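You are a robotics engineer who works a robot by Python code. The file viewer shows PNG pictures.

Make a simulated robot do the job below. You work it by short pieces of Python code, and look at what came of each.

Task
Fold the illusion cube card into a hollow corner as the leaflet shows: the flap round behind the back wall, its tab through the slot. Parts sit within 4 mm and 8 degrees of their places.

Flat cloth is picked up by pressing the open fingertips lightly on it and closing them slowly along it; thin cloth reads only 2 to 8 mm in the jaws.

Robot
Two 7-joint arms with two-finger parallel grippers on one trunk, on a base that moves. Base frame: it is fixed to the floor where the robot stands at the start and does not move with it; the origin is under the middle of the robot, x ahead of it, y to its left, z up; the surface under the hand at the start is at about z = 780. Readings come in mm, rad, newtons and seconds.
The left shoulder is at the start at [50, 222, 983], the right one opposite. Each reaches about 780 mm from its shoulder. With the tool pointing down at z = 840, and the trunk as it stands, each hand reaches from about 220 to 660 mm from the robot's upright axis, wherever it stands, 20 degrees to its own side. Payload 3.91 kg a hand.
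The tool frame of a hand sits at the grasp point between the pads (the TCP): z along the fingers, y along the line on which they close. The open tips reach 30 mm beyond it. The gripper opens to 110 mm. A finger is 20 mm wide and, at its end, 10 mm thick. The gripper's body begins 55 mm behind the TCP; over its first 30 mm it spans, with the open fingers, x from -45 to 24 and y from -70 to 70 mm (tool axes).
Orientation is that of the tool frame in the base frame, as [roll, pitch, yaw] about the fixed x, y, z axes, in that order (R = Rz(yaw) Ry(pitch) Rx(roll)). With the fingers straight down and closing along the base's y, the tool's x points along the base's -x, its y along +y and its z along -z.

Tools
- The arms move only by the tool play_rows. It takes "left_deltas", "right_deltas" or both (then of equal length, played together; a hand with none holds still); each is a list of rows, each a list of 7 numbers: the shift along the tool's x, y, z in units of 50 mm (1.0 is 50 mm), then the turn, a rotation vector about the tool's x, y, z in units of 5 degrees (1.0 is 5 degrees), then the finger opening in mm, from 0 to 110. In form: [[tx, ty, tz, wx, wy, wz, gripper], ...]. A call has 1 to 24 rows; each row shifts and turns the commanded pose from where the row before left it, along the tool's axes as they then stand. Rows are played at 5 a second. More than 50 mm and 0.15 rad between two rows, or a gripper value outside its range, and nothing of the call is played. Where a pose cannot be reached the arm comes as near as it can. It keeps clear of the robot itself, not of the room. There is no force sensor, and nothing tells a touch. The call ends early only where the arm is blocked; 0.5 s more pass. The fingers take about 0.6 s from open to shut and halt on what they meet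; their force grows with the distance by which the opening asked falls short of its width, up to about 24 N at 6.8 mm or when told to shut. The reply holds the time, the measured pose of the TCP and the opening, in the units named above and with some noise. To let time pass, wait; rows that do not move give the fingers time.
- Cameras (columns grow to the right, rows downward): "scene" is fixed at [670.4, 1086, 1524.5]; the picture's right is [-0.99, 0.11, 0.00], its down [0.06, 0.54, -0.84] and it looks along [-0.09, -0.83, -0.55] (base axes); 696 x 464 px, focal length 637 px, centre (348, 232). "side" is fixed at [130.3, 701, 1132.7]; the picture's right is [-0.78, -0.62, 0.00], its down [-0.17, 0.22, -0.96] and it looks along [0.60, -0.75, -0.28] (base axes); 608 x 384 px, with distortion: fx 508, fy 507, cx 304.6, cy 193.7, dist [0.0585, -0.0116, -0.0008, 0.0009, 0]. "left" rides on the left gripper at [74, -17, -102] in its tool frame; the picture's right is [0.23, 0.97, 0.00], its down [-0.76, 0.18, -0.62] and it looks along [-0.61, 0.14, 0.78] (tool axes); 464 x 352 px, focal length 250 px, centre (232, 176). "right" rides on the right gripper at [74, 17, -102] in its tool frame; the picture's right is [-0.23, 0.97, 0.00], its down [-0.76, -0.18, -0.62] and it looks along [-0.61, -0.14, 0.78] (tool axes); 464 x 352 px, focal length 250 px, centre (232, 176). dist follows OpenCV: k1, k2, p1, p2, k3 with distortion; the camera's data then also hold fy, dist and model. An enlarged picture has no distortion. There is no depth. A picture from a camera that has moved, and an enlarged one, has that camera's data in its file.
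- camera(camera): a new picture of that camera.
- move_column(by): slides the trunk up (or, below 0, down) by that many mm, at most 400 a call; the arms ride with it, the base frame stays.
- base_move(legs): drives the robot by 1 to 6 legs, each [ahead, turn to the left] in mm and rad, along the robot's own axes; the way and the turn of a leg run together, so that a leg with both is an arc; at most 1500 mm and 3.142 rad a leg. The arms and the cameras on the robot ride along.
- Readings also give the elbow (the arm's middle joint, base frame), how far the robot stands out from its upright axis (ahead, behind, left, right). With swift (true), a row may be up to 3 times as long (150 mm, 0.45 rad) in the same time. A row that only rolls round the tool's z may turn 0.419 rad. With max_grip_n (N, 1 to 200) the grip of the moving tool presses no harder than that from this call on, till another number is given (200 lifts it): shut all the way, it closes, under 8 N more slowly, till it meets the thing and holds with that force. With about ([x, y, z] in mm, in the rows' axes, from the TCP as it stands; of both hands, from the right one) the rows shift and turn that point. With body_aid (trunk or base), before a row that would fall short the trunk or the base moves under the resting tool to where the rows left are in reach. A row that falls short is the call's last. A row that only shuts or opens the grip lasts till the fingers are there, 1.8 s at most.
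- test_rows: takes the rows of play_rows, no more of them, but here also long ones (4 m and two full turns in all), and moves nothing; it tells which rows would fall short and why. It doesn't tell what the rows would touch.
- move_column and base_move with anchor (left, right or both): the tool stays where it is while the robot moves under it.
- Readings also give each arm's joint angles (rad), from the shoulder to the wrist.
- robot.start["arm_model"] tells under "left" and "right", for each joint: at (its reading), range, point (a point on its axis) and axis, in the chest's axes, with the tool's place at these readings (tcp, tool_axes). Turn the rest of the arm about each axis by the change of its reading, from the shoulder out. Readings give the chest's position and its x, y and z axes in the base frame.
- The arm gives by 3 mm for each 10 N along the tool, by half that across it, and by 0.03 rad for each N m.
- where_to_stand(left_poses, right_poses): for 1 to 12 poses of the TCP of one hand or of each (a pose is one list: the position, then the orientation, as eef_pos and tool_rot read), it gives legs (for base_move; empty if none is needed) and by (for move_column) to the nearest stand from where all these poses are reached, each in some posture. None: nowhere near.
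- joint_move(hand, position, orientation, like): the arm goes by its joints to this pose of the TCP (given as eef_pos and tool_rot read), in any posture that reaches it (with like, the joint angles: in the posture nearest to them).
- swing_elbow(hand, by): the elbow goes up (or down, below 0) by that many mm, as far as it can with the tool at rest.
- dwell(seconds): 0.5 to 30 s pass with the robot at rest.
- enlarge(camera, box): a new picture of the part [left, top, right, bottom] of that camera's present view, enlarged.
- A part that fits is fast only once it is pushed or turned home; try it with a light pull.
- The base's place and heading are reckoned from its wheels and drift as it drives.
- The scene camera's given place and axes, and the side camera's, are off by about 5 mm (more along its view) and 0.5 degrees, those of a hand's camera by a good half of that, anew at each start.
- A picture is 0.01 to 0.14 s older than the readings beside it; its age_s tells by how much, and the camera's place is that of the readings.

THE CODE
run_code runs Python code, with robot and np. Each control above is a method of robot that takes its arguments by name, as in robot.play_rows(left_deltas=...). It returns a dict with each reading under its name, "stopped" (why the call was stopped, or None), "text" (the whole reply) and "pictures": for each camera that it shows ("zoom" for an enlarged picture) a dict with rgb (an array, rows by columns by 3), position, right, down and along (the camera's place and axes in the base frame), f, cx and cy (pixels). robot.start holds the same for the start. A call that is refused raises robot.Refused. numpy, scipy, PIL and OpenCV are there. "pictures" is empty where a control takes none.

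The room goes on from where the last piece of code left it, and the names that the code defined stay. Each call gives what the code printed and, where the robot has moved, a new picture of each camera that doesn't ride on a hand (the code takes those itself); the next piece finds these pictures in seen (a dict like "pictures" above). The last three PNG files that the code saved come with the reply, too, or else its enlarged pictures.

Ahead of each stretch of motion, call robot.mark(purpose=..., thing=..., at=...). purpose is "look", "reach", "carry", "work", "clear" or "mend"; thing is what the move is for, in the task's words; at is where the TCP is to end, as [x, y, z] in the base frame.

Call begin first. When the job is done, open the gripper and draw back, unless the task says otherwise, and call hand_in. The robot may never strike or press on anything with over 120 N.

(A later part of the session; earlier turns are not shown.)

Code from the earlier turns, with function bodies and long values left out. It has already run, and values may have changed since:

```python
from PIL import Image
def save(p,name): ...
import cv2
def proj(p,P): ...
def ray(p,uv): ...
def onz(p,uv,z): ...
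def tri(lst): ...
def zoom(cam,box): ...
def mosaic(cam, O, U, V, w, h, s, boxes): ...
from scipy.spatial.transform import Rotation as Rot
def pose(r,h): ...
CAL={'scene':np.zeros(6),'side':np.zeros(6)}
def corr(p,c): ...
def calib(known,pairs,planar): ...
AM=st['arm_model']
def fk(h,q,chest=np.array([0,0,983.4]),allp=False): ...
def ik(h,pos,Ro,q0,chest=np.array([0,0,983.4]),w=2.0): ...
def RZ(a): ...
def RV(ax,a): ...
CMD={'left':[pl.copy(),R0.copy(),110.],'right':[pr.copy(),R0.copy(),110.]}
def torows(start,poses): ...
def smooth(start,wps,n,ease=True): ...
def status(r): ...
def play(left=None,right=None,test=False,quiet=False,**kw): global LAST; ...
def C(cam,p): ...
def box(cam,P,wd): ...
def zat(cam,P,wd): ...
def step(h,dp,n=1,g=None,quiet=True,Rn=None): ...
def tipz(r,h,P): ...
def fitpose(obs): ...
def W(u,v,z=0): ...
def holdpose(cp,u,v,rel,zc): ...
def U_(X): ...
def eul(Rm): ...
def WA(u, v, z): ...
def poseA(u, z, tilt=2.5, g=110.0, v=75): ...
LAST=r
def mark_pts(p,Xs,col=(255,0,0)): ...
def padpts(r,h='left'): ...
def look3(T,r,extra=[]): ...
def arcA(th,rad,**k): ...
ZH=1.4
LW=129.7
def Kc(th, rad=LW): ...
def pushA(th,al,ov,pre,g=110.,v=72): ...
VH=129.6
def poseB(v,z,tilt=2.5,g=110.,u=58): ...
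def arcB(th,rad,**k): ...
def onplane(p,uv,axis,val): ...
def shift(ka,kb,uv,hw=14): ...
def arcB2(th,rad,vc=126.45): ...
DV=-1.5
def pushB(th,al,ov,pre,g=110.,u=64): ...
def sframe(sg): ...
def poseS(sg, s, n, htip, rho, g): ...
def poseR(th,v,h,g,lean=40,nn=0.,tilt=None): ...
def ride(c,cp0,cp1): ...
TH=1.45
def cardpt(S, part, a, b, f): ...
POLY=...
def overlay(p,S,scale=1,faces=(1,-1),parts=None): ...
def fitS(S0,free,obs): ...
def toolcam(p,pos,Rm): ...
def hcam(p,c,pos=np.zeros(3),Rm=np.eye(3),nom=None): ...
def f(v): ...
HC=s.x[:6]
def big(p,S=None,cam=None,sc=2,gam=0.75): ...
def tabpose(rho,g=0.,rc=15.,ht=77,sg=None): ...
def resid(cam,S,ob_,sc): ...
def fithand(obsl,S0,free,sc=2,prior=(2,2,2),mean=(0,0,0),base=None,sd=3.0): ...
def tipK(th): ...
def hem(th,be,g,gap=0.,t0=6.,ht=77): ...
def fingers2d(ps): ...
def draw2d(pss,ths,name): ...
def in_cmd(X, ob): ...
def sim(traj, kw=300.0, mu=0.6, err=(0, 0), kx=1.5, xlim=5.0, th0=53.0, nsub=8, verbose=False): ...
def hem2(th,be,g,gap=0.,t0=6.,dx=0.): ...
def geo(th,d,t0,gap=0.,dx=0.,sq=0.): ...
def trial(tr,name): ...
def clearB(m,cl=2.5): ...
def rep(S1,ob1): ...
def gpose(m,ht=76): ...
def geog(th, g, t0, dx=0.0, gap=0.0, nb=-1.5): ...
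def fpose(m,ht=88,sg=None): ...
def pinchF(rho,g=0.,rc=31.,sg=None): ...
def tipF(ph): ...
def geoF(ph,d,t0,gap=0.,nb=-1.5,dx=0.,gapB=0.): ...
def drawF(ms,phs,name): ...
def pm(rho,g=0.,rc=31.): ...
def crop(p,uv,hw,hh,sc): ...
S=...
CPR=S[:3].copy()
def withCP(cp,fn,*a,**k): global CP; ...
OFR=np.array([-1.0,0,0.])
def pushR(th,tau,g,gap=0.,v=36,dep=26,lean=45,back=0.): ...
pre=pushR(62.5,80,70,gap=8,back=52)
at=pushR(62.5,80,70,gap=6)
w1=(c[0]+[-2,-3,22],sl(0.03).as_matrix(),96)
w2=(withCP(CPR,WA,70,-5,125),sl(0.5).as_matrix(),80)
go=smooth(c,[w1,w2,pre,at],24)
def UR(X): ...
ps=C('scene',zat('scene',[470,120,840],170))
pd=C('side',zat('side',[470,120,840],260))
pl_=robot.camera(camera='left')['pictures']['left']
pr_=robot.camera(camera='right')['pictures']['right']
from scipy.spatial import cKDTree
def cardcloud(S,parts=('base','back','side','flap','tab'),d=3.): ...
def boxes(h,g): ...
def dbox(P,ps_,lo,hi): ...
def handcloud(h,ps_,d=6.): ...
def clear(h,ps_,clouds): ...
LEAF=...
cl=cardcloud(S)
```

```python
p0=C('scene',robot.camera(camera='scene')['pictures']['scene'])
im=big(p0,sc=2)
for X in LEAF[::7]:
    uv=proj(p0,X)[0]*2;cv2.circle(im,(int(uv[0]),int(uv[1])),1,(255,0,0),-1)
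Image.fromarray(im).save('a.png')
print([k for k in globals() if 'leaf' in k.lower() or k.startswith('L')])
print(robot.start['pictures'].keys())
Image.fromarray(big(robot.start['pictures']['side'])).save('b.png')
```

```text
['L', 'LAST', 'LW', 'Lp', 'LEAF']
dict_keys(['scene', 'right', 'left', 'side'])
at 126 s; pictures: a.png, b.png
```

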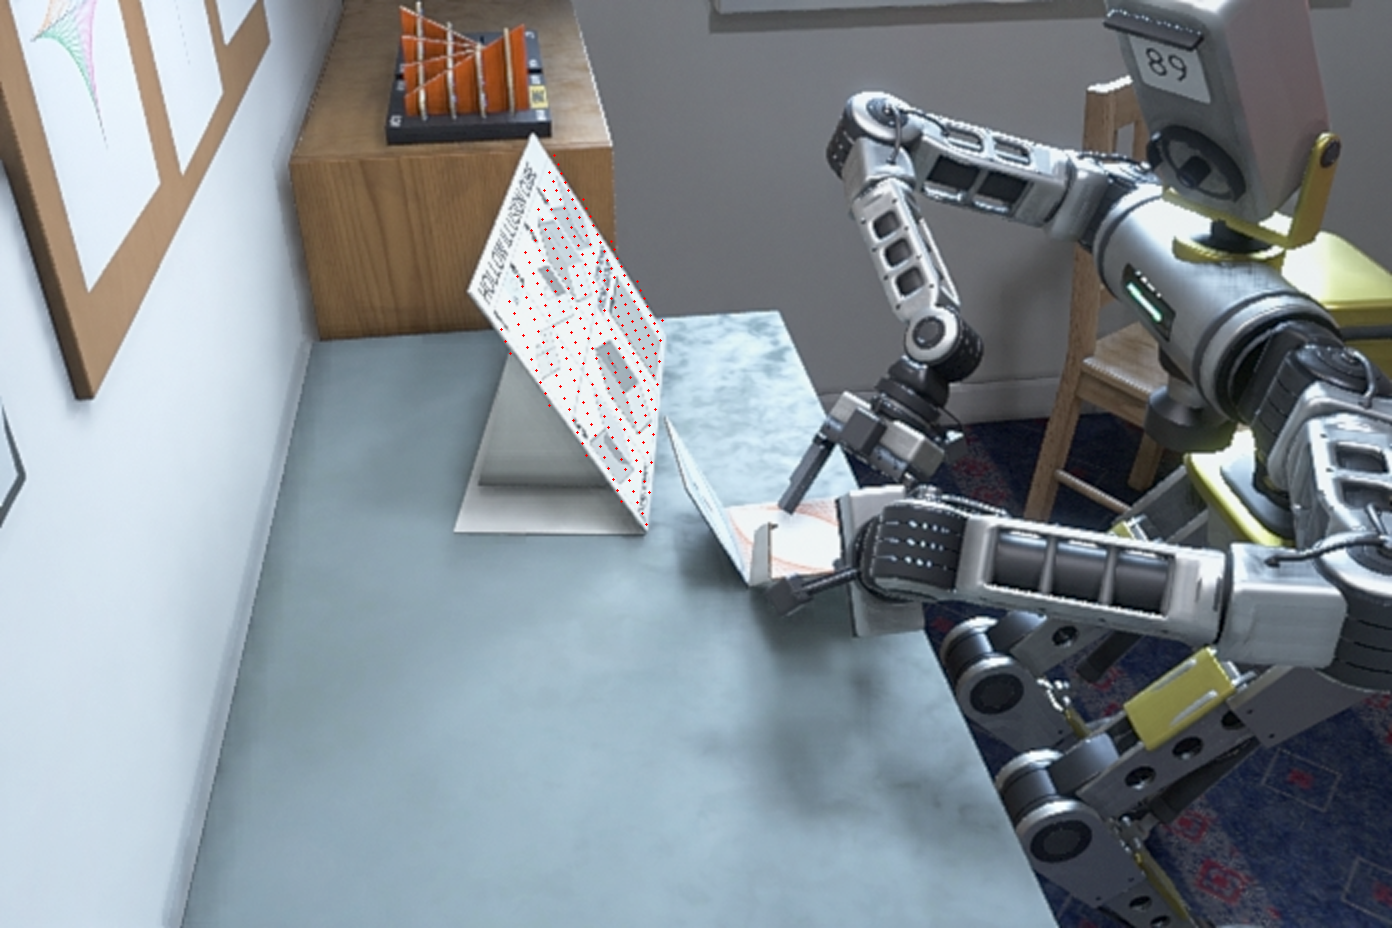

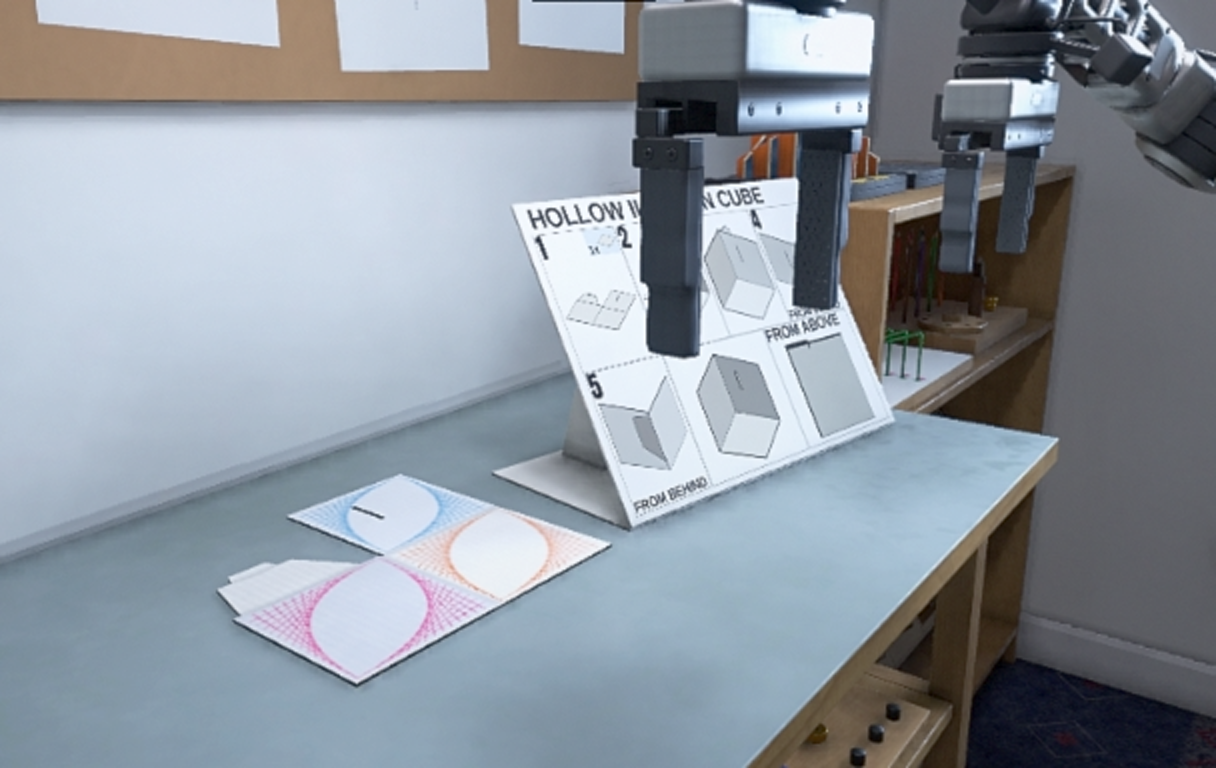

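```python
def retime(start,wps,n,vp=22.,va=0.13,ramp=3):
    D=[tuple(start)]+smooth(start,wps,400,ease=False)
    m=np.r_[0,np.cumsum([np.hypot(np.linalg.norm(b[0]-a[0])/vp,np.linalg.norm(Rot.from_matrix(a[1].T@b[1]).as_rotvec())/va) for a,b in zip(D[:-1],D[1:])])]
    w=np.minimum(np.minimum(np.arange(1,n+1),np.arange(n,0,-1))/(ramp+0.5),1);t=np.cumsum(w)/w.sum()*m[-1]
    return [D[min(int(np.searchsorted(m,x-1e-9)),400)] for x in t[:-1]]+[D[-1]]
pre=pushR(62.5,80,70,gap=9,back=70);at=pushR(62.5,80,70,gap=6)
w2b=(np.array([478.,5,922]),w2[1],80)
go=retime(CMD['right'],[w1,w2b,pre],24,vp=30,ramp=2)
for i,p_ in enumerate(go): print(i,p_[0],round(p_[2]),clear('right',p_,cl))
r=play(right=go,test=True)
```

```text
0 [423.1   82.15 815.89] 97 base:f- 2.9 | back:f- 52.9 | side:f+ 11.5 | flap:f+ 103.4 | tab:f+ 107.5 | L:f+ 94.7 | leaf:f- 131.4
1 [422.26  79.13 831.85] 96 base:f- 16.3 | back:f- 61.7 | side:f+ 25.6 | flap:f+ 100.2 | tab:f+ 99.2 | L:f+ 88.1 | leaf:f- 136.8
2 [423.64  73.23 846.34] 94 base:f- 27.3 | back:f- 69.7 | side:f+ 41.8 | flap:f+ 95.0 | tab:f+ 91.6 | L:f+ 87.1 | leaf:f- 141.5
3 [426.67  65.48 859.57] 92 base:f- 37.6 | back:f- 76.3 | side:f+ 58.6 | flap:f+ 90.4 | tab:f+ 86.2 | L:f+ 92.0 | leaf:f- 145.3
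4 [430.83  56.94 870.96] 90 base:f- 47.6 | back:f- 82.3 | side:f+ 74.5 | flap:f+ 87.4 | tab:f+ 84.4 | L:f+ 101.0 | leaf:f- 148.2
5 [435.7   48.24 880.72] 89 base:f- 56.9 | back:f- 88.0 | side:f+ 89.3 | flap:f+ 87.3 | tab:f+ 86.0 | L:f+ 111.8 | leaf:f- 150.5
6 [441.32  39.35 889.52] 87 base:f- 66.0 | back:f- 92.6 | side:f+ 103.5 | flap:f+ 90.0 | tab:f+ 90.5 | L:f+ 121.7 | leaf:f- 152.4
7 [447.49  30.67 897.39] 86 base:f- 74.7 | back:f- 96.8 | side:f+ 117.0 | flap:f+ 94.9 | tab:f+ 97.3 | L:f+ 132.5 | leaf:f- 154.0
8 [454.05  22.61 904.34] 84 base:f- 82.9 | back:f+ 92.9 | side:f+ 129.3 | flap:f+ 101.4 | tab:f+ 105.5 | L:f+ 143.4 | leaf:f- 155.5
9 [460.81  15.58 910.38] 83 base:f- 90.2 | back:f+ 86.8 | side:f+ 140.3 | flap:f+ 108.4 | tab:f+ 112.2 | L:f+ 153.4 | leaf:f- 156.8
10 [467.58   9.97 915.55] 82 base:f- 96.6 | back:f+ 80.4 | side:f+ 149.6 | flap:f+ 113.4 | tab:f+ 117.7 | L:f+ 162.5 | leaf:f+ 156.3
11 [474.58   6.05 920.07] 81 base:f- 101.9 | back:f+ 73.4 | side:f+ 157.3 | flap:f+ 117.5 | tab:f+ 121.8 | L:f+ 170.6 | leaf:f+ 148.5
12 [481.69   4.26 923.93] 79 base:f- 106.0 | back:f+ 66.0 | side:f+ 163.1 | flap:f+ 120.8 | tab:f+ 125.0 | L:f+ 177.3 | leaf:f+ 140.7
13 [488.8    2.98 927.38] 78 base:f- 110.0 | back:f+ 58.8 | side:f+ 168.0 | flap:f+ 124.4 | tab:f+ 128.5 | L:f+ 183.9 | leaf:f+ 133.0
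14 [496.8    1.74 930.84] 77 base:f- 114.4 | back:f+ 50.9 | side:f+ 173.0 | flap:f+ 129.0 | tab:f+ 133.1 | L:f+ 191.3 | leaf:body 121.4
15 [504.83   0.67 933.92] 76 base:f- 117.6 | back:f+ 43.3 | side:f+ 177.4 | flap:f+ 134.1 | tab:f+ 138.2 | L:f+ 198.8 | leaf:body 108.6
16 [513.27  -0.28 936.74] 75 base:f- 121.0 | back:f+ 35.5 | side:f+ 182.0 | flap:f+ 139.8 | tab:f+ 143.8 | L:f+ 206.5 | leaf:body 96.1
17 [522.1   -1.11 939.26] 74 base:f- 124.6 | back:f+ 28.4 | side:f+ 186.8 | flap:f+ 145.9 | tab:f+ 150.0 | L:f+ 214.0 | leaf:body 83.9
18 [531.3   -1.8  941.44] 73 base:f- 128.4 | back:f+ 22.9 | side:f+ 191.5 | flap:f+ 152.0 | tab:f+ 156.4 | L:f+ 221.0 | leaf:body 72.3
19 [540.84  -2.36 943.23] 72 base:f- 132.2 | back:f+ 20.5 | side:f+ 195.8 | flap:f+ 157.6 | tab:f+ 162.1 | L:f- 224.2 | leaf:body 61.2
20 [550.71  -2.78 944.58] 71 base:f- 135.7 | back:f+ 21.8 | side:f+ 200.2 | flap:f+ 163.5 | tab:f+ 167.9 | L:f- 224.4 | leaf:body 50.9
21 [560.87  -3.04 945.45] 71 base:f- 139.1 | back:f+ 23.7 | side:f+ 204.6 | flap:f- 164.7 | tab:f- 169.2 | L:f- 224.6 | leaf:body 41.0
22 [568.97  -3.13 945.77] 70 base:f- 141.6 | back:f+ 26.1 | side:f- 205.7 | flap:f- 164.5 | tab:f- 168.8 | L:f- 225.2 | leaf:body 33.6
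23 [572.48  -3.14 945.8 ] 70 base:f- 142.6 | back:f+ 27.5 | side:f- 205.9 | flap:f- 164.6 | tab:f- 168.8 | L:f- 225.6 | leaf:body 30.7
right_deltas 24 max step 16.267106167924545 max turn 0.12061999827509846
every row is in reach
at 126 s; pictures: scene, side
```

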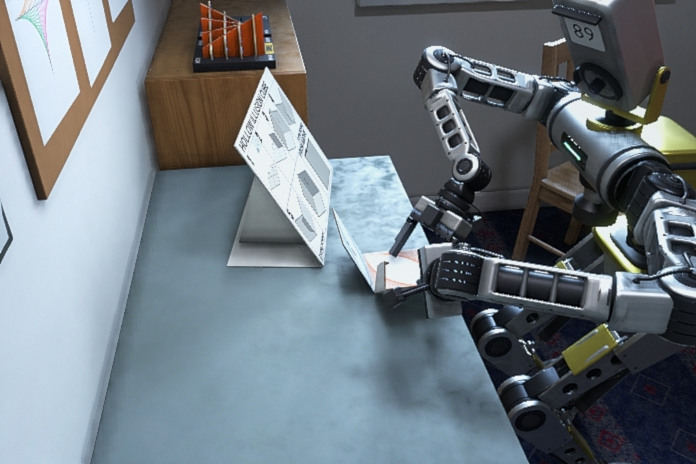

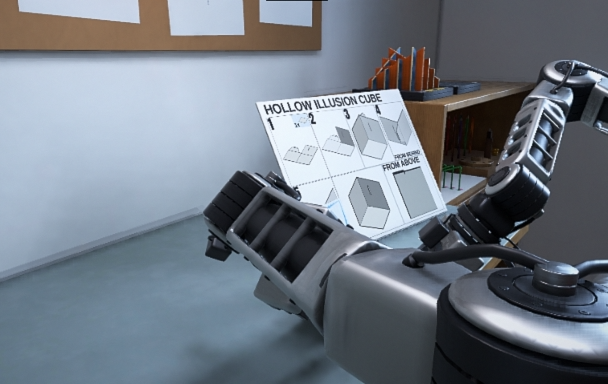

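```python
def quant(poses,g0,mn=3.2):
    out=[];g=g0;gf=poses[-1][2]
    for p,Rm,gg in poses:
        if abs(gg-g)>=mn:
            g=gf if abs(gf-gg)<mn else gg
        out.append((p,Rm,float(g)))
    return out
go=quant(retime(CMD['right'],[w1,w2b,pre],22,vp=30,ramp=2),98)
print([round(p[2]) for p in go])
robot.mark(purpose='reach',thing='back wall of the illusion cube card',at=[float(v) for v in pre[0]])
r=play(right=go)
ps=C('scene',zat('scene',[500,100,860],170))
Image.fromarray(np.hstack([ps['rgb'],overlay(ps,S)])).save('a.png')
pl_=robot.camera(camera='left')['pictures']['left']; pr_=robot.camera(camera='right')['pictures']['right']
Image.fromarray(np.hstack([big(pl_),big(pr_,S)])).save('c.png')
```

```text
[98, 98, 93, 93, 89, 89, 89, 85, 85, 85, 81, 81, 81, 77, 77, 77, 74, 74, 74, 74, 70, 70]
left pos [448.9 250.6 868.1] err [-0.49 -0.5   0.56] rot err [-0.26 -0.13  0.29] open 2.6 q [ 1.77  1.22 -1.78  1.65 -0.71  1.2   0.32] elb [168.6, 495.3, 998.1]
right pos [573.4  -3.  945.5] err [ 0.92  0.14 -0.3 ] rot err [ 0.2  -0.1   0.03] open 69.8 q [ 1.73  0.15 -1.51  0.62 -0.77  1.52 -1.04] elb [343.1, -250.5, 1027.1]
t 131.1 stopped None chest [-0.1, -0.6, 979.6]
at 131 s; pictures: scene, side, a.png, c.png
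```

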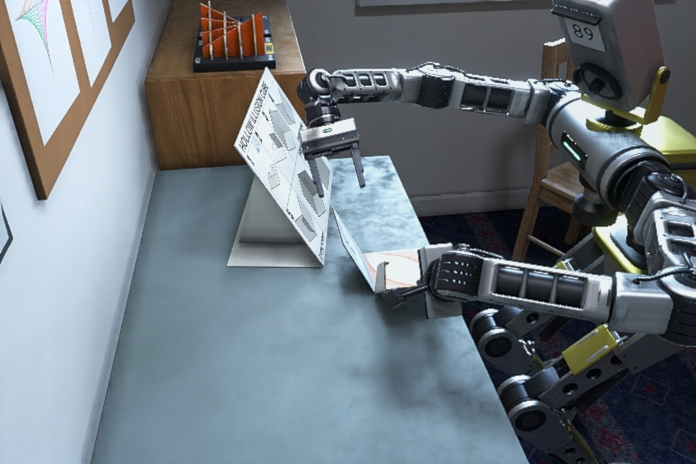

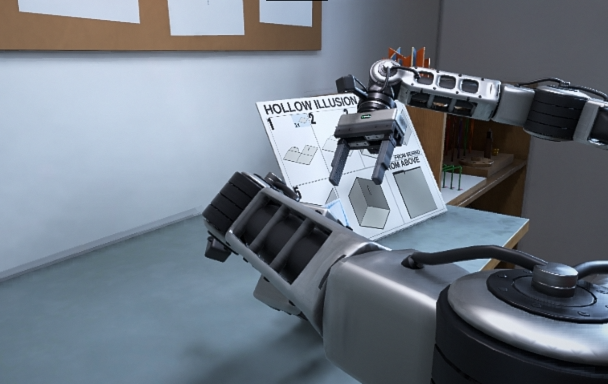

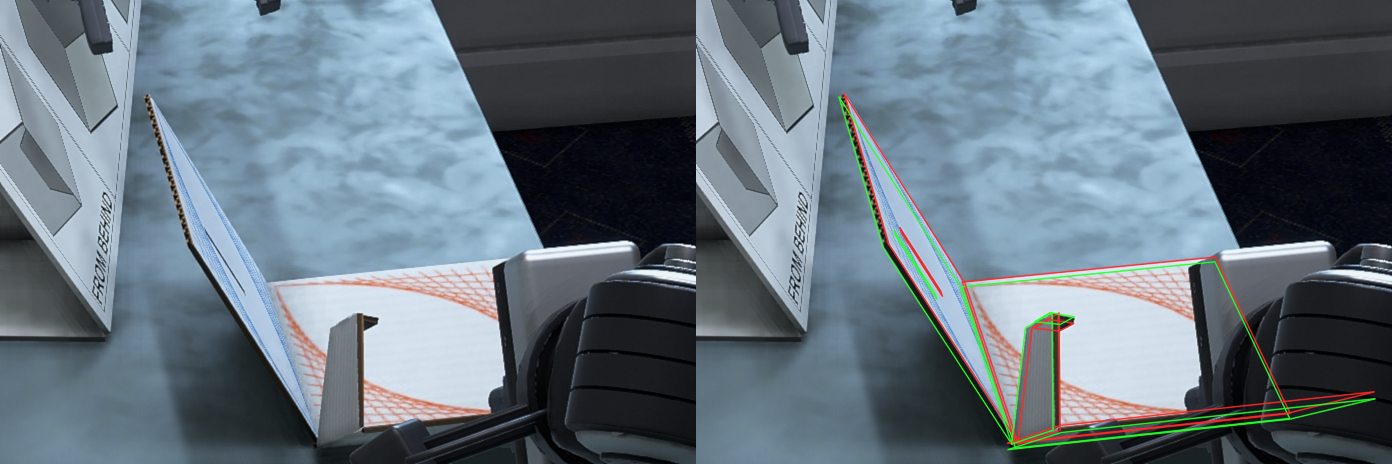

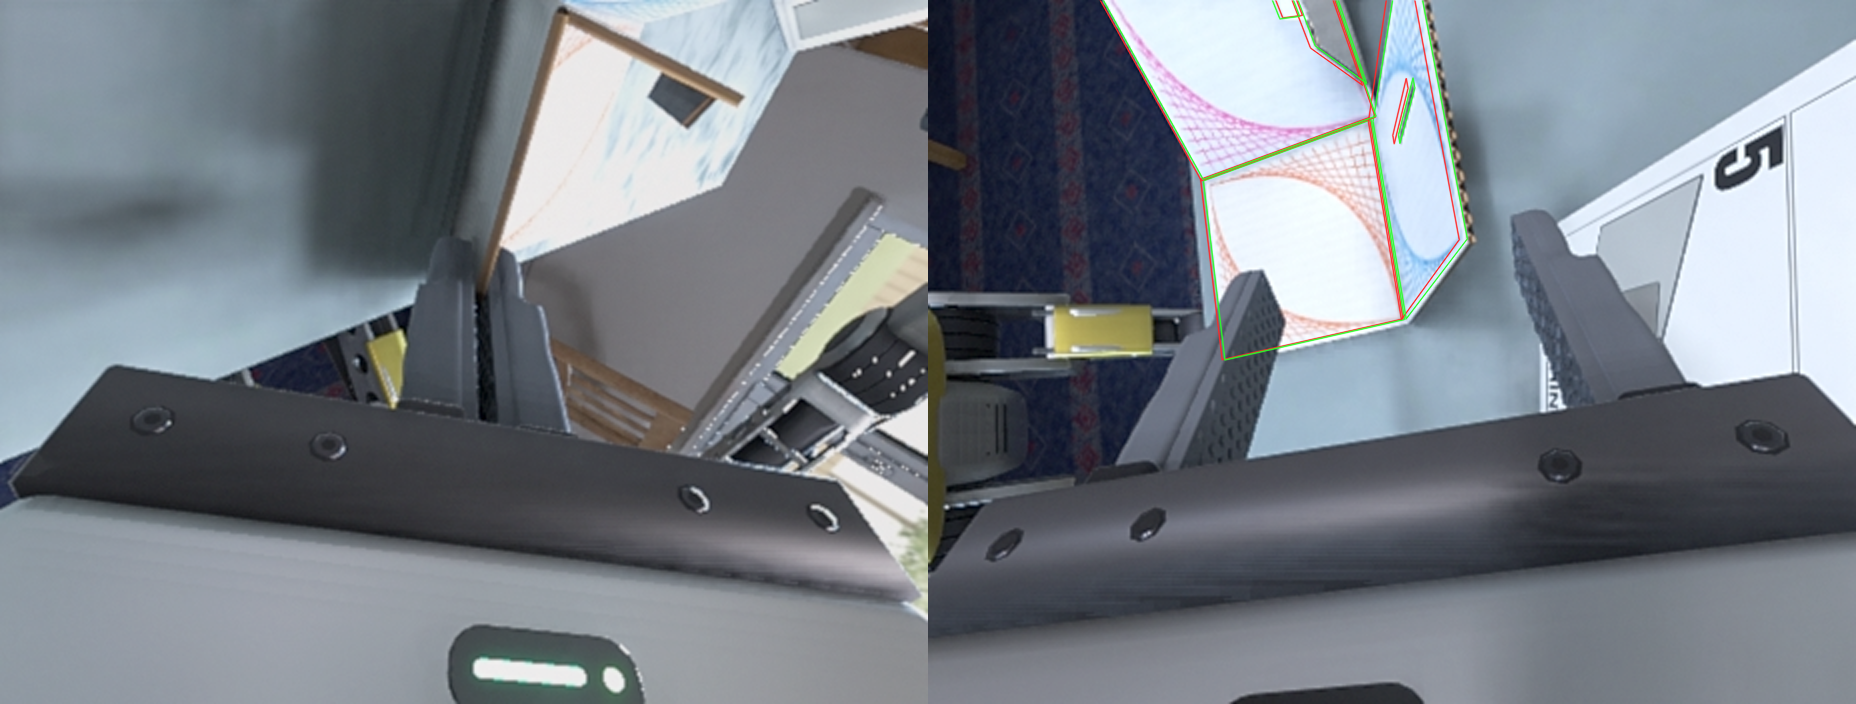

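```python
THF=107.
app=[pushR(62.5,80,70,gap=gp,back=bk) for gp,bk in [(9,62),(9,46),(8,28),(7,12),(4,2)]]
ths=[63,65.5,69,73,77,81,85,89,93,97,100.5,103.5,105.5,106.6]
gs=[70,70,66,61,55,49,43,37,30,24,18,14,10,10]
psh=[]
for th,g in zip(ths,gs):
    tau=80+(th-62.5)*(THF-80)/(THF-62.5)
    ge=g if th<100 else max(2.9,g-(th-100)*1.1)
    p_=pushR(th,tau,ge);psh.append((p_[0],p_[1],float(g)))
p_=pushR(THF,THF,2.9);psh.append((p_[0],p_[1],10.))
Lc=handcloud('left',CMD['left'])
for p_,th in zip(app+psh,[62.9]*5+ths+[THF]):
    S_=S.copy();S_[3]=max(th,62.9);cl=cardcloud(S_,('back','flap','tab'));cl['L']=Lc;cl['leaf']=LEAF
    print(th,p_[0],p_[2],clear('right',p_,cl))
r=robot.test_rows(right_deltas=torows(CMD['right'],app+psh));print(r['text'])
v=np.array(torows(CMD['right'],app+psh));print(50*np.linalg.norm(v[:,:3],axis=1),5*np.linalg.norm(v[:,3:6],axis=1))
```

```text
62.9 [571.14   2.44 940.23] 70.0 back:f+ 20.3 | flap:f- 156.9 | tab:f- 161.2 | L:f- 218.2 | leaf:body 29.9
62.9 [568.45  13.6  929.09] 70.0 back:f+ 10.4 | flap:f- 141.4 | tab:f- 146.1 | L:f- 203.6 | leaf:body 27.8
62.9 [564.45  26.1  916.73] 70.0 back:f+ 9.3 | flap:f- 124.2 | tab:f- 129.4 | L:f- 187.3 | leaf:body 27.0
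62.9 [560.78  37.2  905.76] 70.0 back:f+ 8.3 | flap:f- 109.2 | tab:f- 114.9 | L:f- 173.0 | leaf:body 25.6
62.9 [556.15  43.99 899.31] 70.0 back:F+ 5.3 | flap:f- 100.2 | tab:f- 106.2 | L:f- 163.9 | leaf:body 27.3
63 [550.88  45.07 898.96] 70.0 back:F+ 0.4 | flap:f- 99.0 | tab:f- 105.1 | L:f- 161.3 | leaf:body 31.8
65.5 [545.8   44.74 900.54] 70.0 back:F+ 0.4 | flap:f- 99.8 | tab:f- 105.8 | L:f- 160.6 | leaf:body 37.8
69 [540.55  44.4  902.17] 66.0 back:F+ 0.5 | flap:f- 100.3 | tab:f- 106.2 | L:f- 160.0 | leaf:body 44.4
73 [534.61  44.02 903.65] 61.0 back:F+ 0.5 | flap:f- 100.8 | tab:f- 106.7 | L:f- 159.5 | leaf:body 51.8
77 [529.05  43.66 904.73] 55.0 back:F+ 0.5 | flap:f- 101.1 | tab:f- 107.0 | L:f- 159.1 | leaf:body 58.8
81 [523.4   43.3  905.46] 49.0 back:F+ 0.5 | flap:f- 101.4 | tab:f- 107.4 | L:f- 158.7 | leaf:body 65.6
85 [517.68  42.93 905.83] 43.0 back:F+ 0.5 | flap:f+ 100.8 | tab:f+ 106.6 | L:f- 158.3 | leaf:body 72.5
89 [511.92  42.56 905.84] 37.0 back:F+ 0.5 | flap:f+ 100.1 | tab:f+ 105.8 | L:f- 157.9 | leaf:body 79.3
93 [506.64  42.22 905.55] 30.0 back:F+ 0.5 | flap:f+ 99.7 | tab:f+ 105.5 | L:f- 157.6 | leaf:body 85.7
97 [500.88  41.85 904.84] 24.0 back:F+ 0.5 | flap:f+ 99.8 | tab:f+ 105.6 | L:f- 157.3 | leaf:body 92.4
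100.5 [496.5   41.57 904.07] 18.0 back:F+ 0.8 | flap:f+ 100.1 | tab:f+ 105.9 | L:f- 157.1 | leaf:body 97.7
103.5 [493.59  41.38 903.44] 14.0 back:F+ 2.5 | flap:f+ 100.4 | tab:f+ 106.1 | L:f- 157.0 | leaf:body 101.5
105.5 [492.3   41.3  903.14] 10.0 back:F+ 3.6 | flap:f+ 100.5 | tab:f+ 106.3 | L:f- 157.0 | leaf:body 103.7
106.6 [490.47  41.18 902.62] 10.0 back:F+ 4.1 | flap:f+ 100.6 | tab:f+ 106.4 | L:f- 156.8 | leaf:body 105.6
107.0 [489.62  41.12 902.37] 10.0 back:F+ 4.1 | flap:f+ 100.7 | tab:f+ 106.4 | L:f- 156.7 | leaf:body 106.5
every row is in reach
[ 8.   16.   18.03 16.03 10.44  5.39  5.33  5.51  6.13  5.67  5.71  5.74  5.77  5.3   5.82  4.45  2.98  1.33  1.91  0.89] [0.   0.   0.   0.   0.   0.3  1.52 2.12 2.43 2.43 2.43 2.43 2.43 2.43 2.43 2.12 1.82 1.21 0.67 0.24]
at 131 s; pictures: scene, side
```

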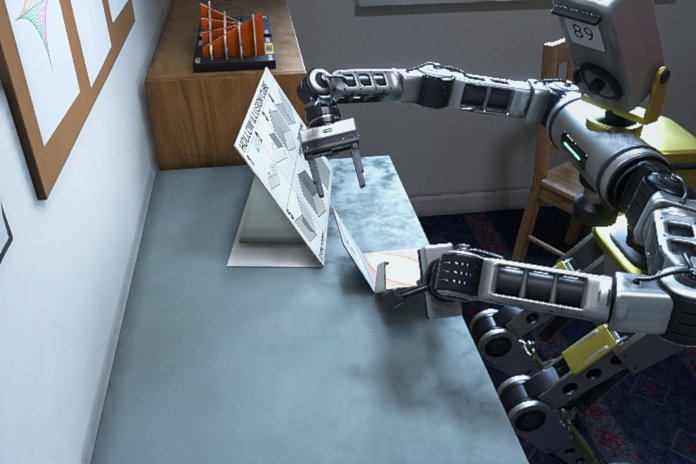

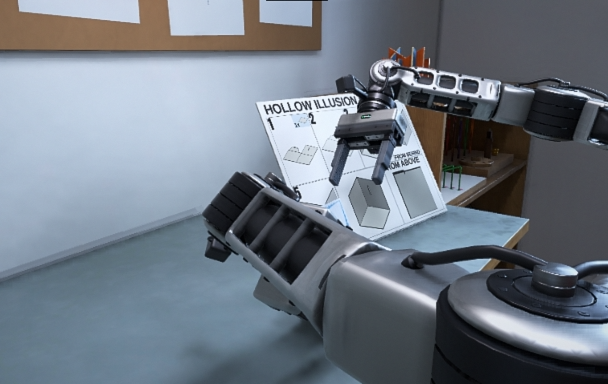

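```python
app=[pushR(62.5,80,70,gap=gp,back=bk) for gp,bk in [(9,61),(9,44),(8,25),(6,9),(4,1)]]
robot.mark(purpose='reach',thing='back wall of the illusion cube card',at=[float(v) for v in app[-1][0]])
r=play(right=app,quiet=True)
pr0=robot.camera(camera='right')['pictures']['right']
robot.mark(purpose='work',thing='back wall of the illusion cube card',at=[float(v) for v in psh[-1][0]])
r=play(right=psh)
S[3]=105.5
ps=C('scene',zat('scene',[490,100,860],170))
Image.fromarray(np.hstack([ps['rgb'],overlay(ps,S)])).save('a.png')
pl_=robot.camera(camera='left')['pictures']['left']; pr_=robot.camera(camera='right')['pictures']['right']
Image.fromarray(np.hstack([big(pl_),big(pr_,S)])).save('c.png')
```

```text
left pos [448.8 250.5 868.1] err [-0.59 -0.6   0.56] rot err [-0.31 -0.13  0.06] open 2.6 q [ 1.77  1.22 -1.8   1.65 -0.7   1.19  0.3 ] elb [171.0, 495.6, 1003.8]
right pos [490.7  41.7 902.1] err [ 1.08  0.58 -0.27] rot err [-0.22 -0.01  0.09] open 10.1 q [ 1.79  0.49 -1.71  1.62 -1.12  0.73 -0.76] elb [317.4, -344.6, 1041.9]
t 135.7 stopped None chest [-0.4, 1.0, 984.5]
at 136 s; pictures: scene, side, a.png, c.png
```

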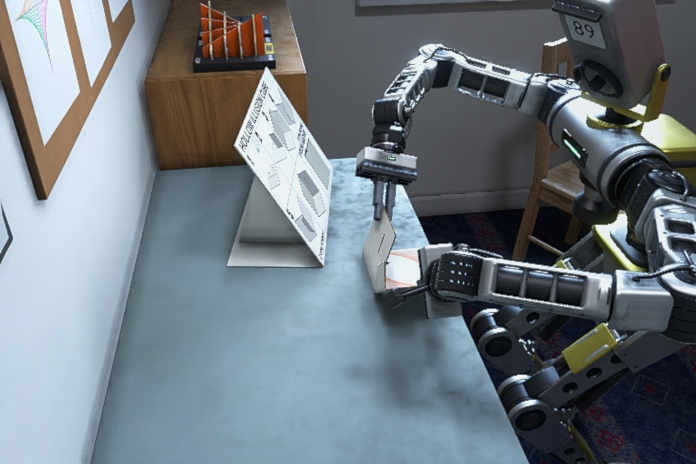

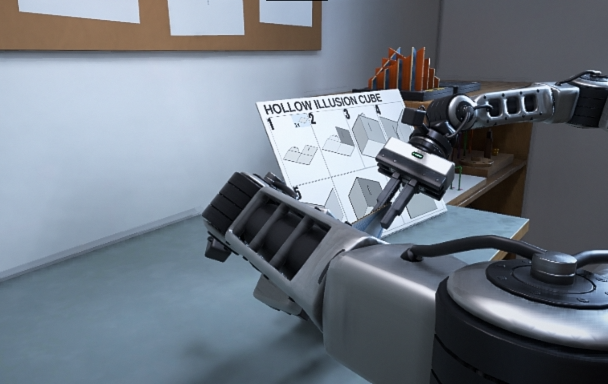

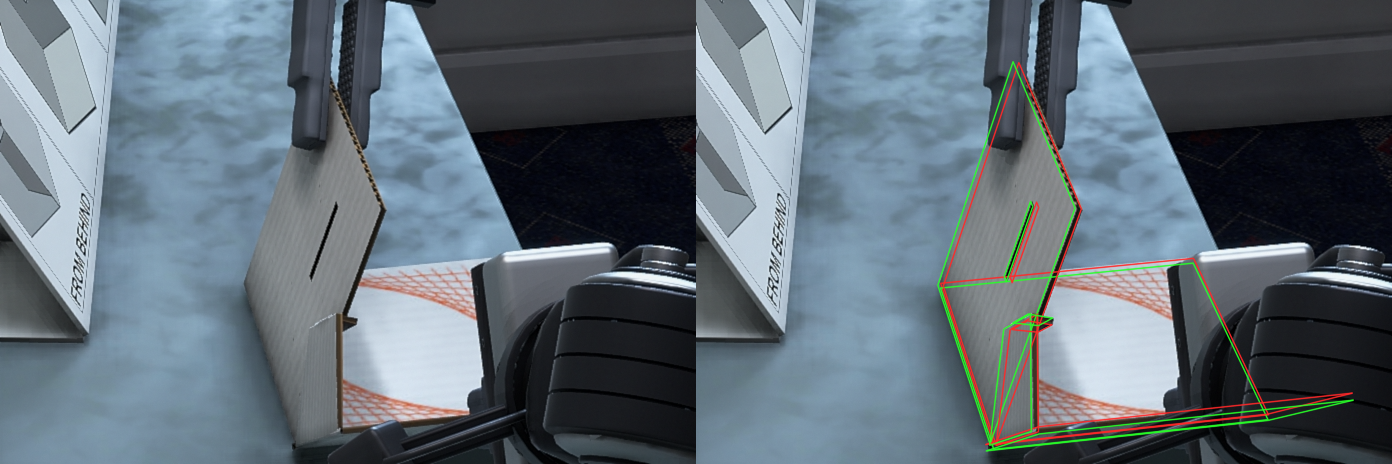

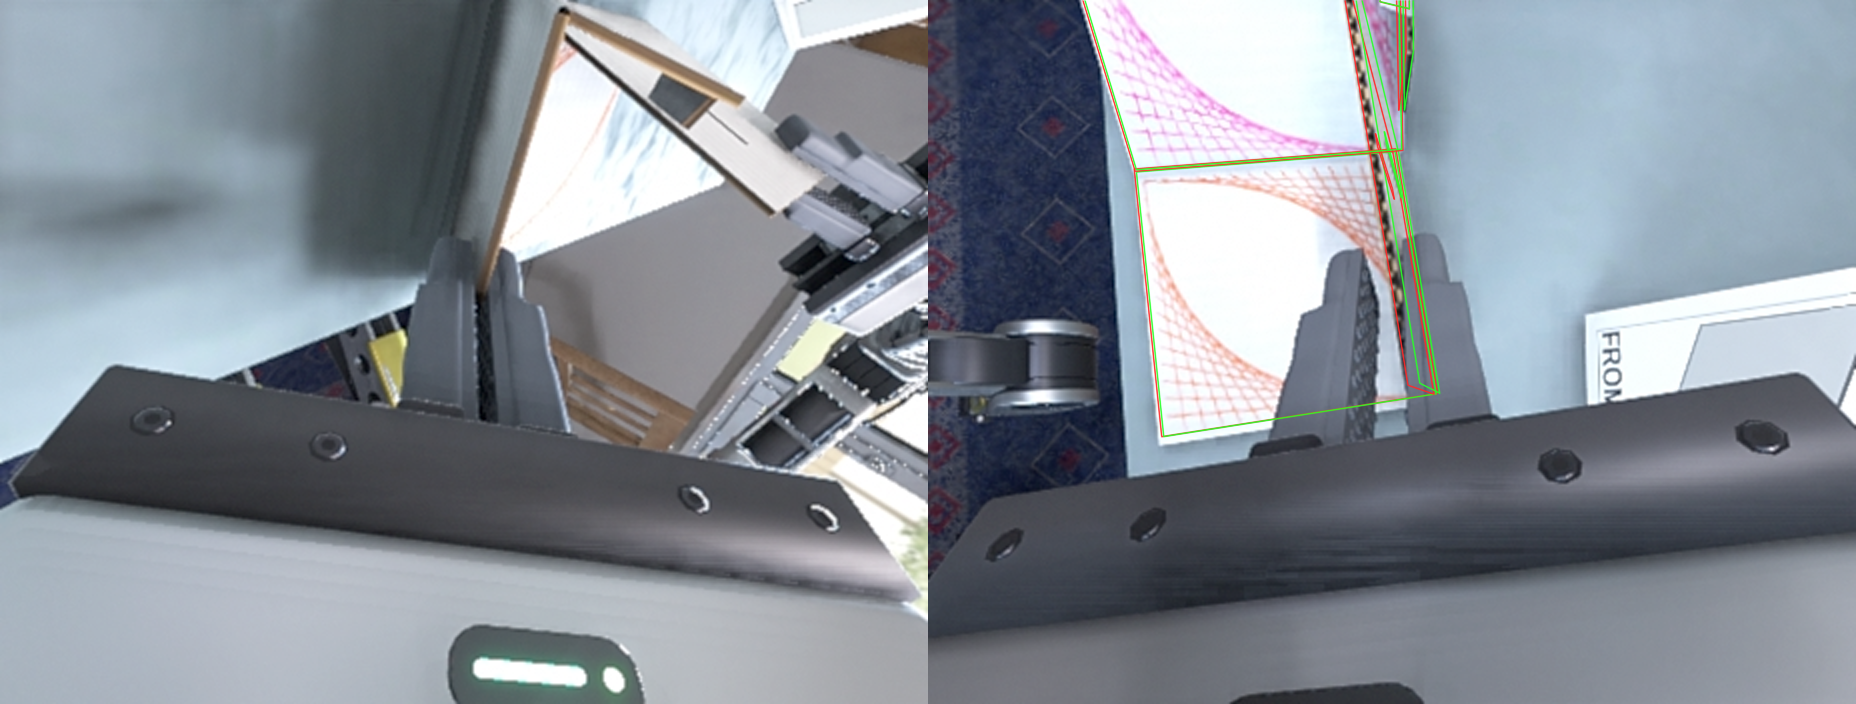

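```python
L0=[CMD['left'][0].copy(),CMD['left'][1].copy()];SG0=41.4
EU=RZ(CPR[2])@np.array([1.,0,0]);EV=RZ(CPR[2])@np.array([0,1.,0]);HP=withCP(CPR,WA,60,VH,ZH)
def lpose(sig,g):
    Rr=RV(EU,sig-SG0);return HP+Rr@(L0[0]-HP),Rr@L0[1],float(g)
es,eh,en=sframe(SG0);X=UR(L0[0])-[0,VH,ZH];print('TCP in side frame s,h,n',X@es,X@eh,X@en, 'measured',(UR(pose(LAST,'left')[0])-[0,VH,ZH])@np.c_[es,eh,en])
print(RZ(CPR[2]).T@lpose(90,9)[1],UR(lpose(90,9)[0]))
Rc=handcloud('right',(CMD['right'][0],CMD['right'][1],2.9))
sigs=[42.5,45,48.5,52.5,56.5,60.5,64.5,68.5,72.5,76.5,80,83,85,86]
rise=[lpose(s_,9) for s_ in sigs]
for s_ in sigs[::2]+[90,92]:
    S_=S.copy();S_[3]=107;S_[4]=s_-1.35;cl=cardcloud(S_,('back','flap','tab','base'));
    d=cKDTree(cl['back']).query(np.vstack([cl['flap'],cl['tab']]))[0].min();cl['R']=Rc
    print(s_,'flap/tab to back (mid-planes) %.1f'%d,clear('left',lpose(s_,9),cl))
r=robot.test_rows(left_deltas=torows(CMD['left'],rise+[lpose(90,9),lpose(93,9)]));print(r['text'])
q=np.array(LAST['left_joint angles'])
for s_ in (50,60,70,80,92):
    q,e1,e2=ik('left',*lpose(s_,9)[:2],q);print(s_,q,round(e1,1),round(e2,1))
print(np.array(AM['left']['range']).T)
```

```text
TCP in side frame s,h,n 65.57627223429468 128.97000001944537 -0.8637691615297742 measured [ 64.94 128.92  -0.07]
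[[ 1.   -0.01 -0.01]
 [-0.01 -1.    0.01]
 [-0.01 -0.01 -1.  ]] [ 65.58 130.46 130.37]
42.5 flap/tab to back (mid-planes) 16.3 back:f+ 71.5 | flap:f+ 54.8 | tab:f+ 49.9 | base:f+ 98.9 | R:f+ 151.9
48.5 flap/tab to back (mid-planes) 13.9 back:f+ 63.1 | flap:f+ 54.8 | tab:f+ 49.9 | base:f+ 98.9 | R:f+ 142.6
56.5 flap/tab to back (mid-planes) 9.4 back:f+ 51.4 | flap:f+ 54.8 | tab:f+ 49.9 | base:f+ 98.9 | R:f+ 129.8
64.5 flap/tab to back (mid-planes) 9.2 back:f+ 39.7 | flap:f+ 54.8 | tab:f+ 49.9 | base:f+ 98.9 | R:f+ 116.5
72.5 flap/tab to back (mid-planes) 8.4 back:f+ 29.2 | flap:f+ 54.8 | tab:f+ 49.9 | base:f+ 98.9 | R:f+ 102.9
80 flap/tab to back (mid-planes) 7.4 back:f+ 18.6 | flap:f+ 54.8 | tab:f+ 49.9 | base:f+ 98.9 | R:body 79.0
85 flap/tab to back (mid-planes) 6.6 back:f+ 16.3 | flap:f+ 54.8 | tab:f+ 49.9 | base:f+ 98.9 | R:body 62.5
90 flap/tab to back (mid-planes) 5.6 back:f+ 16.3 | flap:f+ 54.8 | tab:f+ 49.9 | base:f+ 98.8 | R:body2 44.5
92 flap/tab to back (mid-planes) 4.8 back:f+ 16.3 | flap:f+ 54.8 | tab:f+ 49.9 | base:f+ 98.3 | R:body2 35.8
every row is in reach
50 [ 1.87  1.15 -1.82  1.69 -0.84  1.23  0.48] 0.0 0.0
60 [ 1.97  1.05 -1.85  1.71 -0.96  1.29  0.65] 0.0 0.0
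70 [ 2.04  0.92 -1.88  1.71 -1.04  1.36  0.79] 0.0 0.0
80 [ 2.09  0.77 -1.91  1.69 -1.09  1.44  0.91] 0.0 0.0
92 [ 2.12  0.57 -1.95  1.62 -1.13  1.53  1.01] 0.0 0.0
[[-1.15 -0.4  -2.57  0.03 -2.86 -2.01 -3.  ]
 [ 2.97  2.57  2.57  2.51  2.86  2.01  3.  ]]
at 136 s; pictures: scene, side
```

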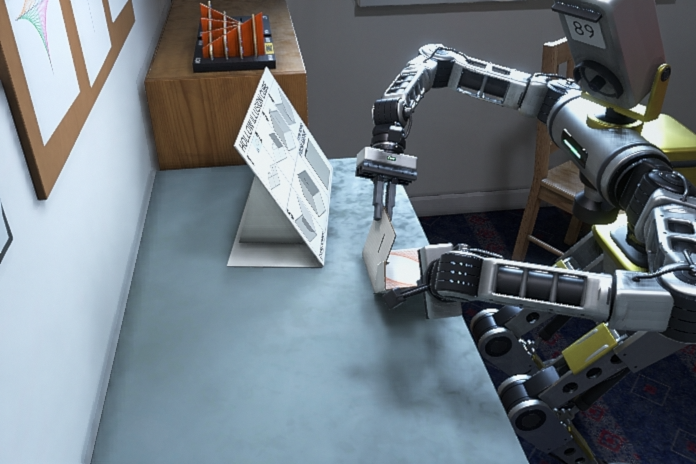

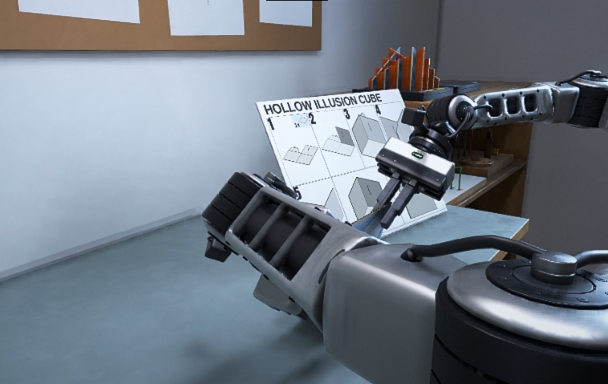

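```python
robot.mark(purpose='work',thing='back wall of the illusion cube card',at=[float(v) for v in CMD['right'][0]])
r=play(right=[(CMD['right'][0],CMD['right'][1],0.)],quiet=True);print('right opening',r['right_opening'],r['stopped'])
assert 1.0<r['right_opening']<4.5
robot.mark(purpose='work',thing='side wall of the illusion cube card',at=[float(v) for v in rise[-1][0]])
r=play(left=[lpose(SG0,9)]+rise)
S[3]=107;S[4]=84.7
ps=C('scene',zat('scene',[490,110,860],150))
Image.fromarray(np.hstack([ps['rgb'],overlay(ps,S)])).save('a.png')
pl_=robot.camera(camera='left')['pictures']['left']; pr_=robot.camera(camera='right')['pictures']['right']
Image.fromarray(np.hstack([big(pl_),big(pr_)])).save('c.png')
```

```text
right opening 1.9 None
left pos [456.  163.9 911.3] err [ 0.99  0.07 -0.2 ] rot err [0.11 0.03 0.14] open 8.7 q [ 2.11  0.67 -1.92  1.66 -1.12  1.49  0.97] elb [263.0, 393.7, 1100.3]
right pos [490.7  42.1 904. ] err [1.08 0.98 1.63] rot err [0.07 0.05 0.1 ] open 1.9 q [ 1.79  0.49 -1.71  1.62 -1.12  0.73 -0.77] elb [315.1, -346.9, 1039.6]
t 140.0 stopped None chest [-0.3, -0.3, 983.2]
at 140 s; pictures: scene, side, a.png, c.png
```

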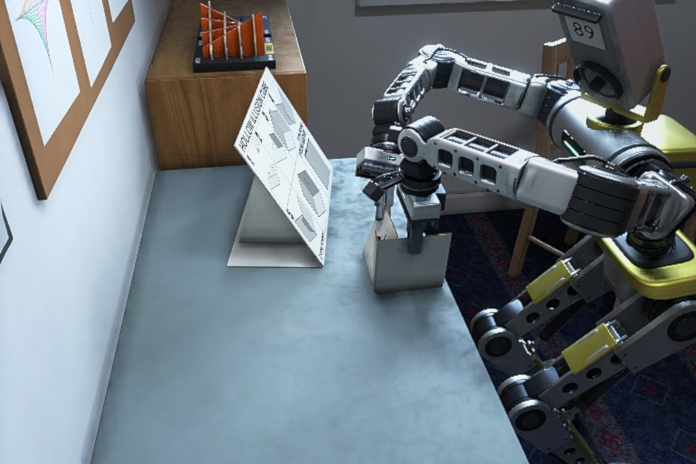

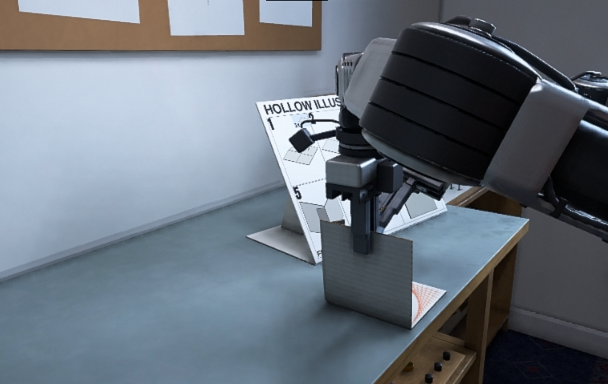

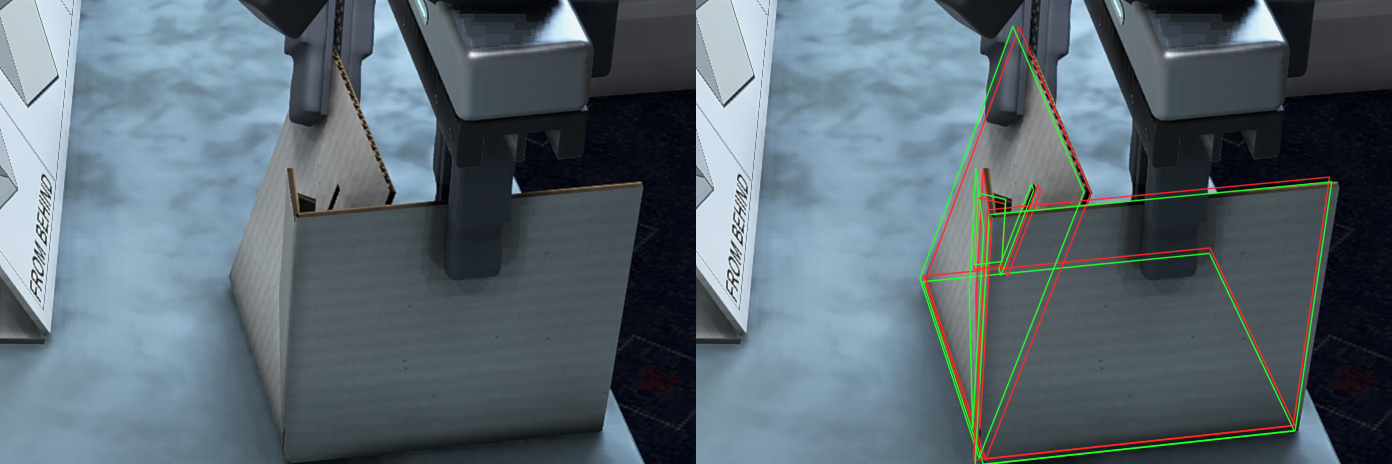

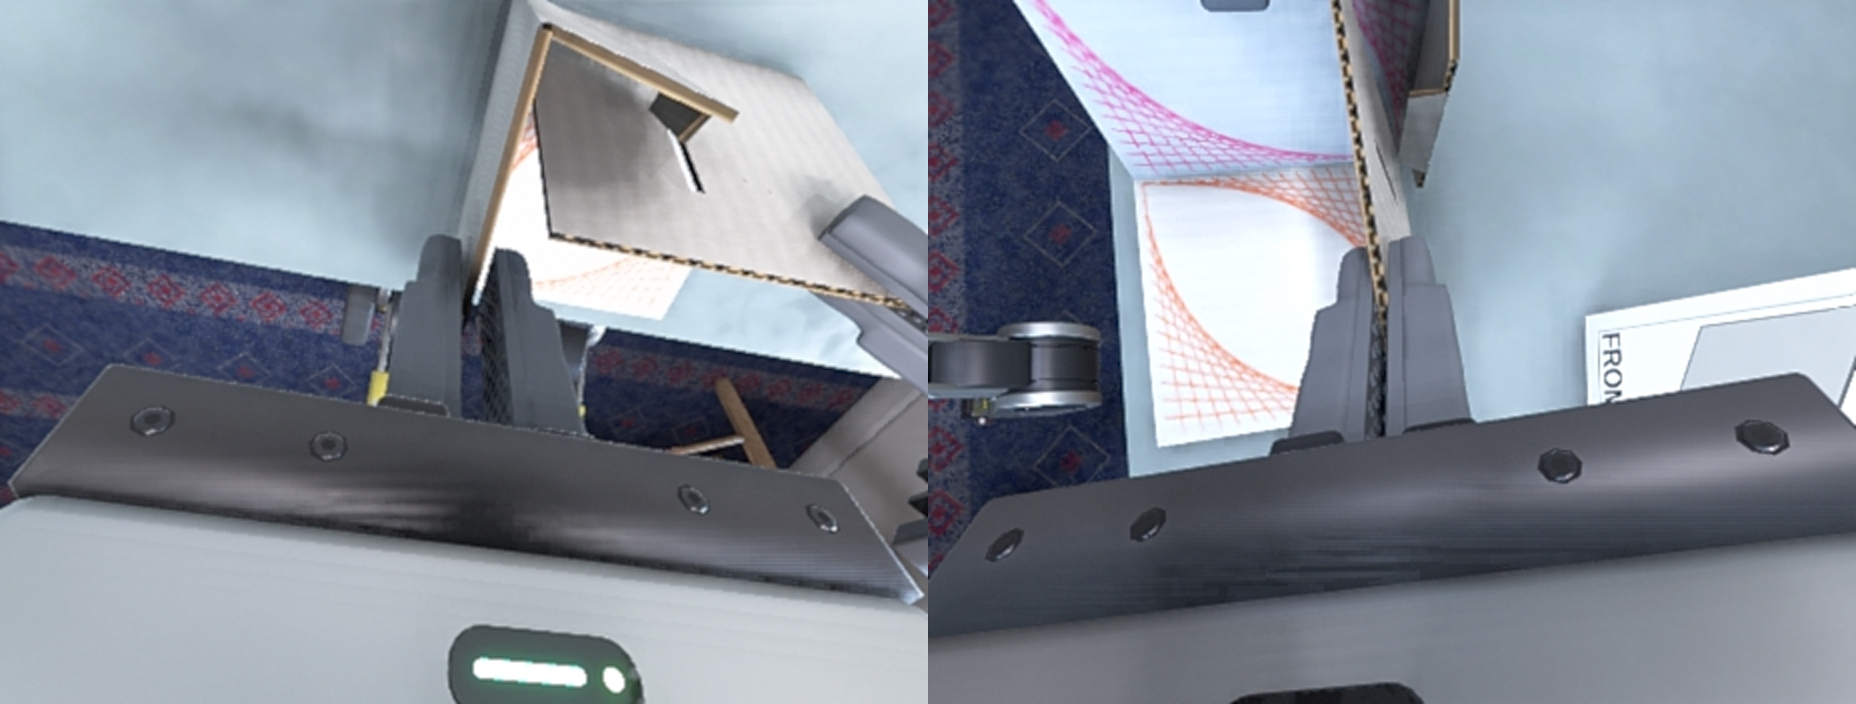

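```python
ps=C('scene',zat('scene',[470,120,850],120));pd=C('side',zat('side',[470,120,850],190))
Image.fromarray(big(ps)).save('a.png');Image.fromarray(big(pd)).save('b.png')
zl=zoom('left',[240,0,400,121]);zr=zoom('right',[170,0,330,121])
Image.fromarray(np.hstack([big(zl),big(zr)])).save('c.png')
print(ps['rgb'].shape,pd['rgb'].shape,zl['rgb'].shape)
```

```text
(464, 696, 3) (384, 608, 3) (352, 464, 3)
at 140 s; pictures: a.png, b.png, c.png
```

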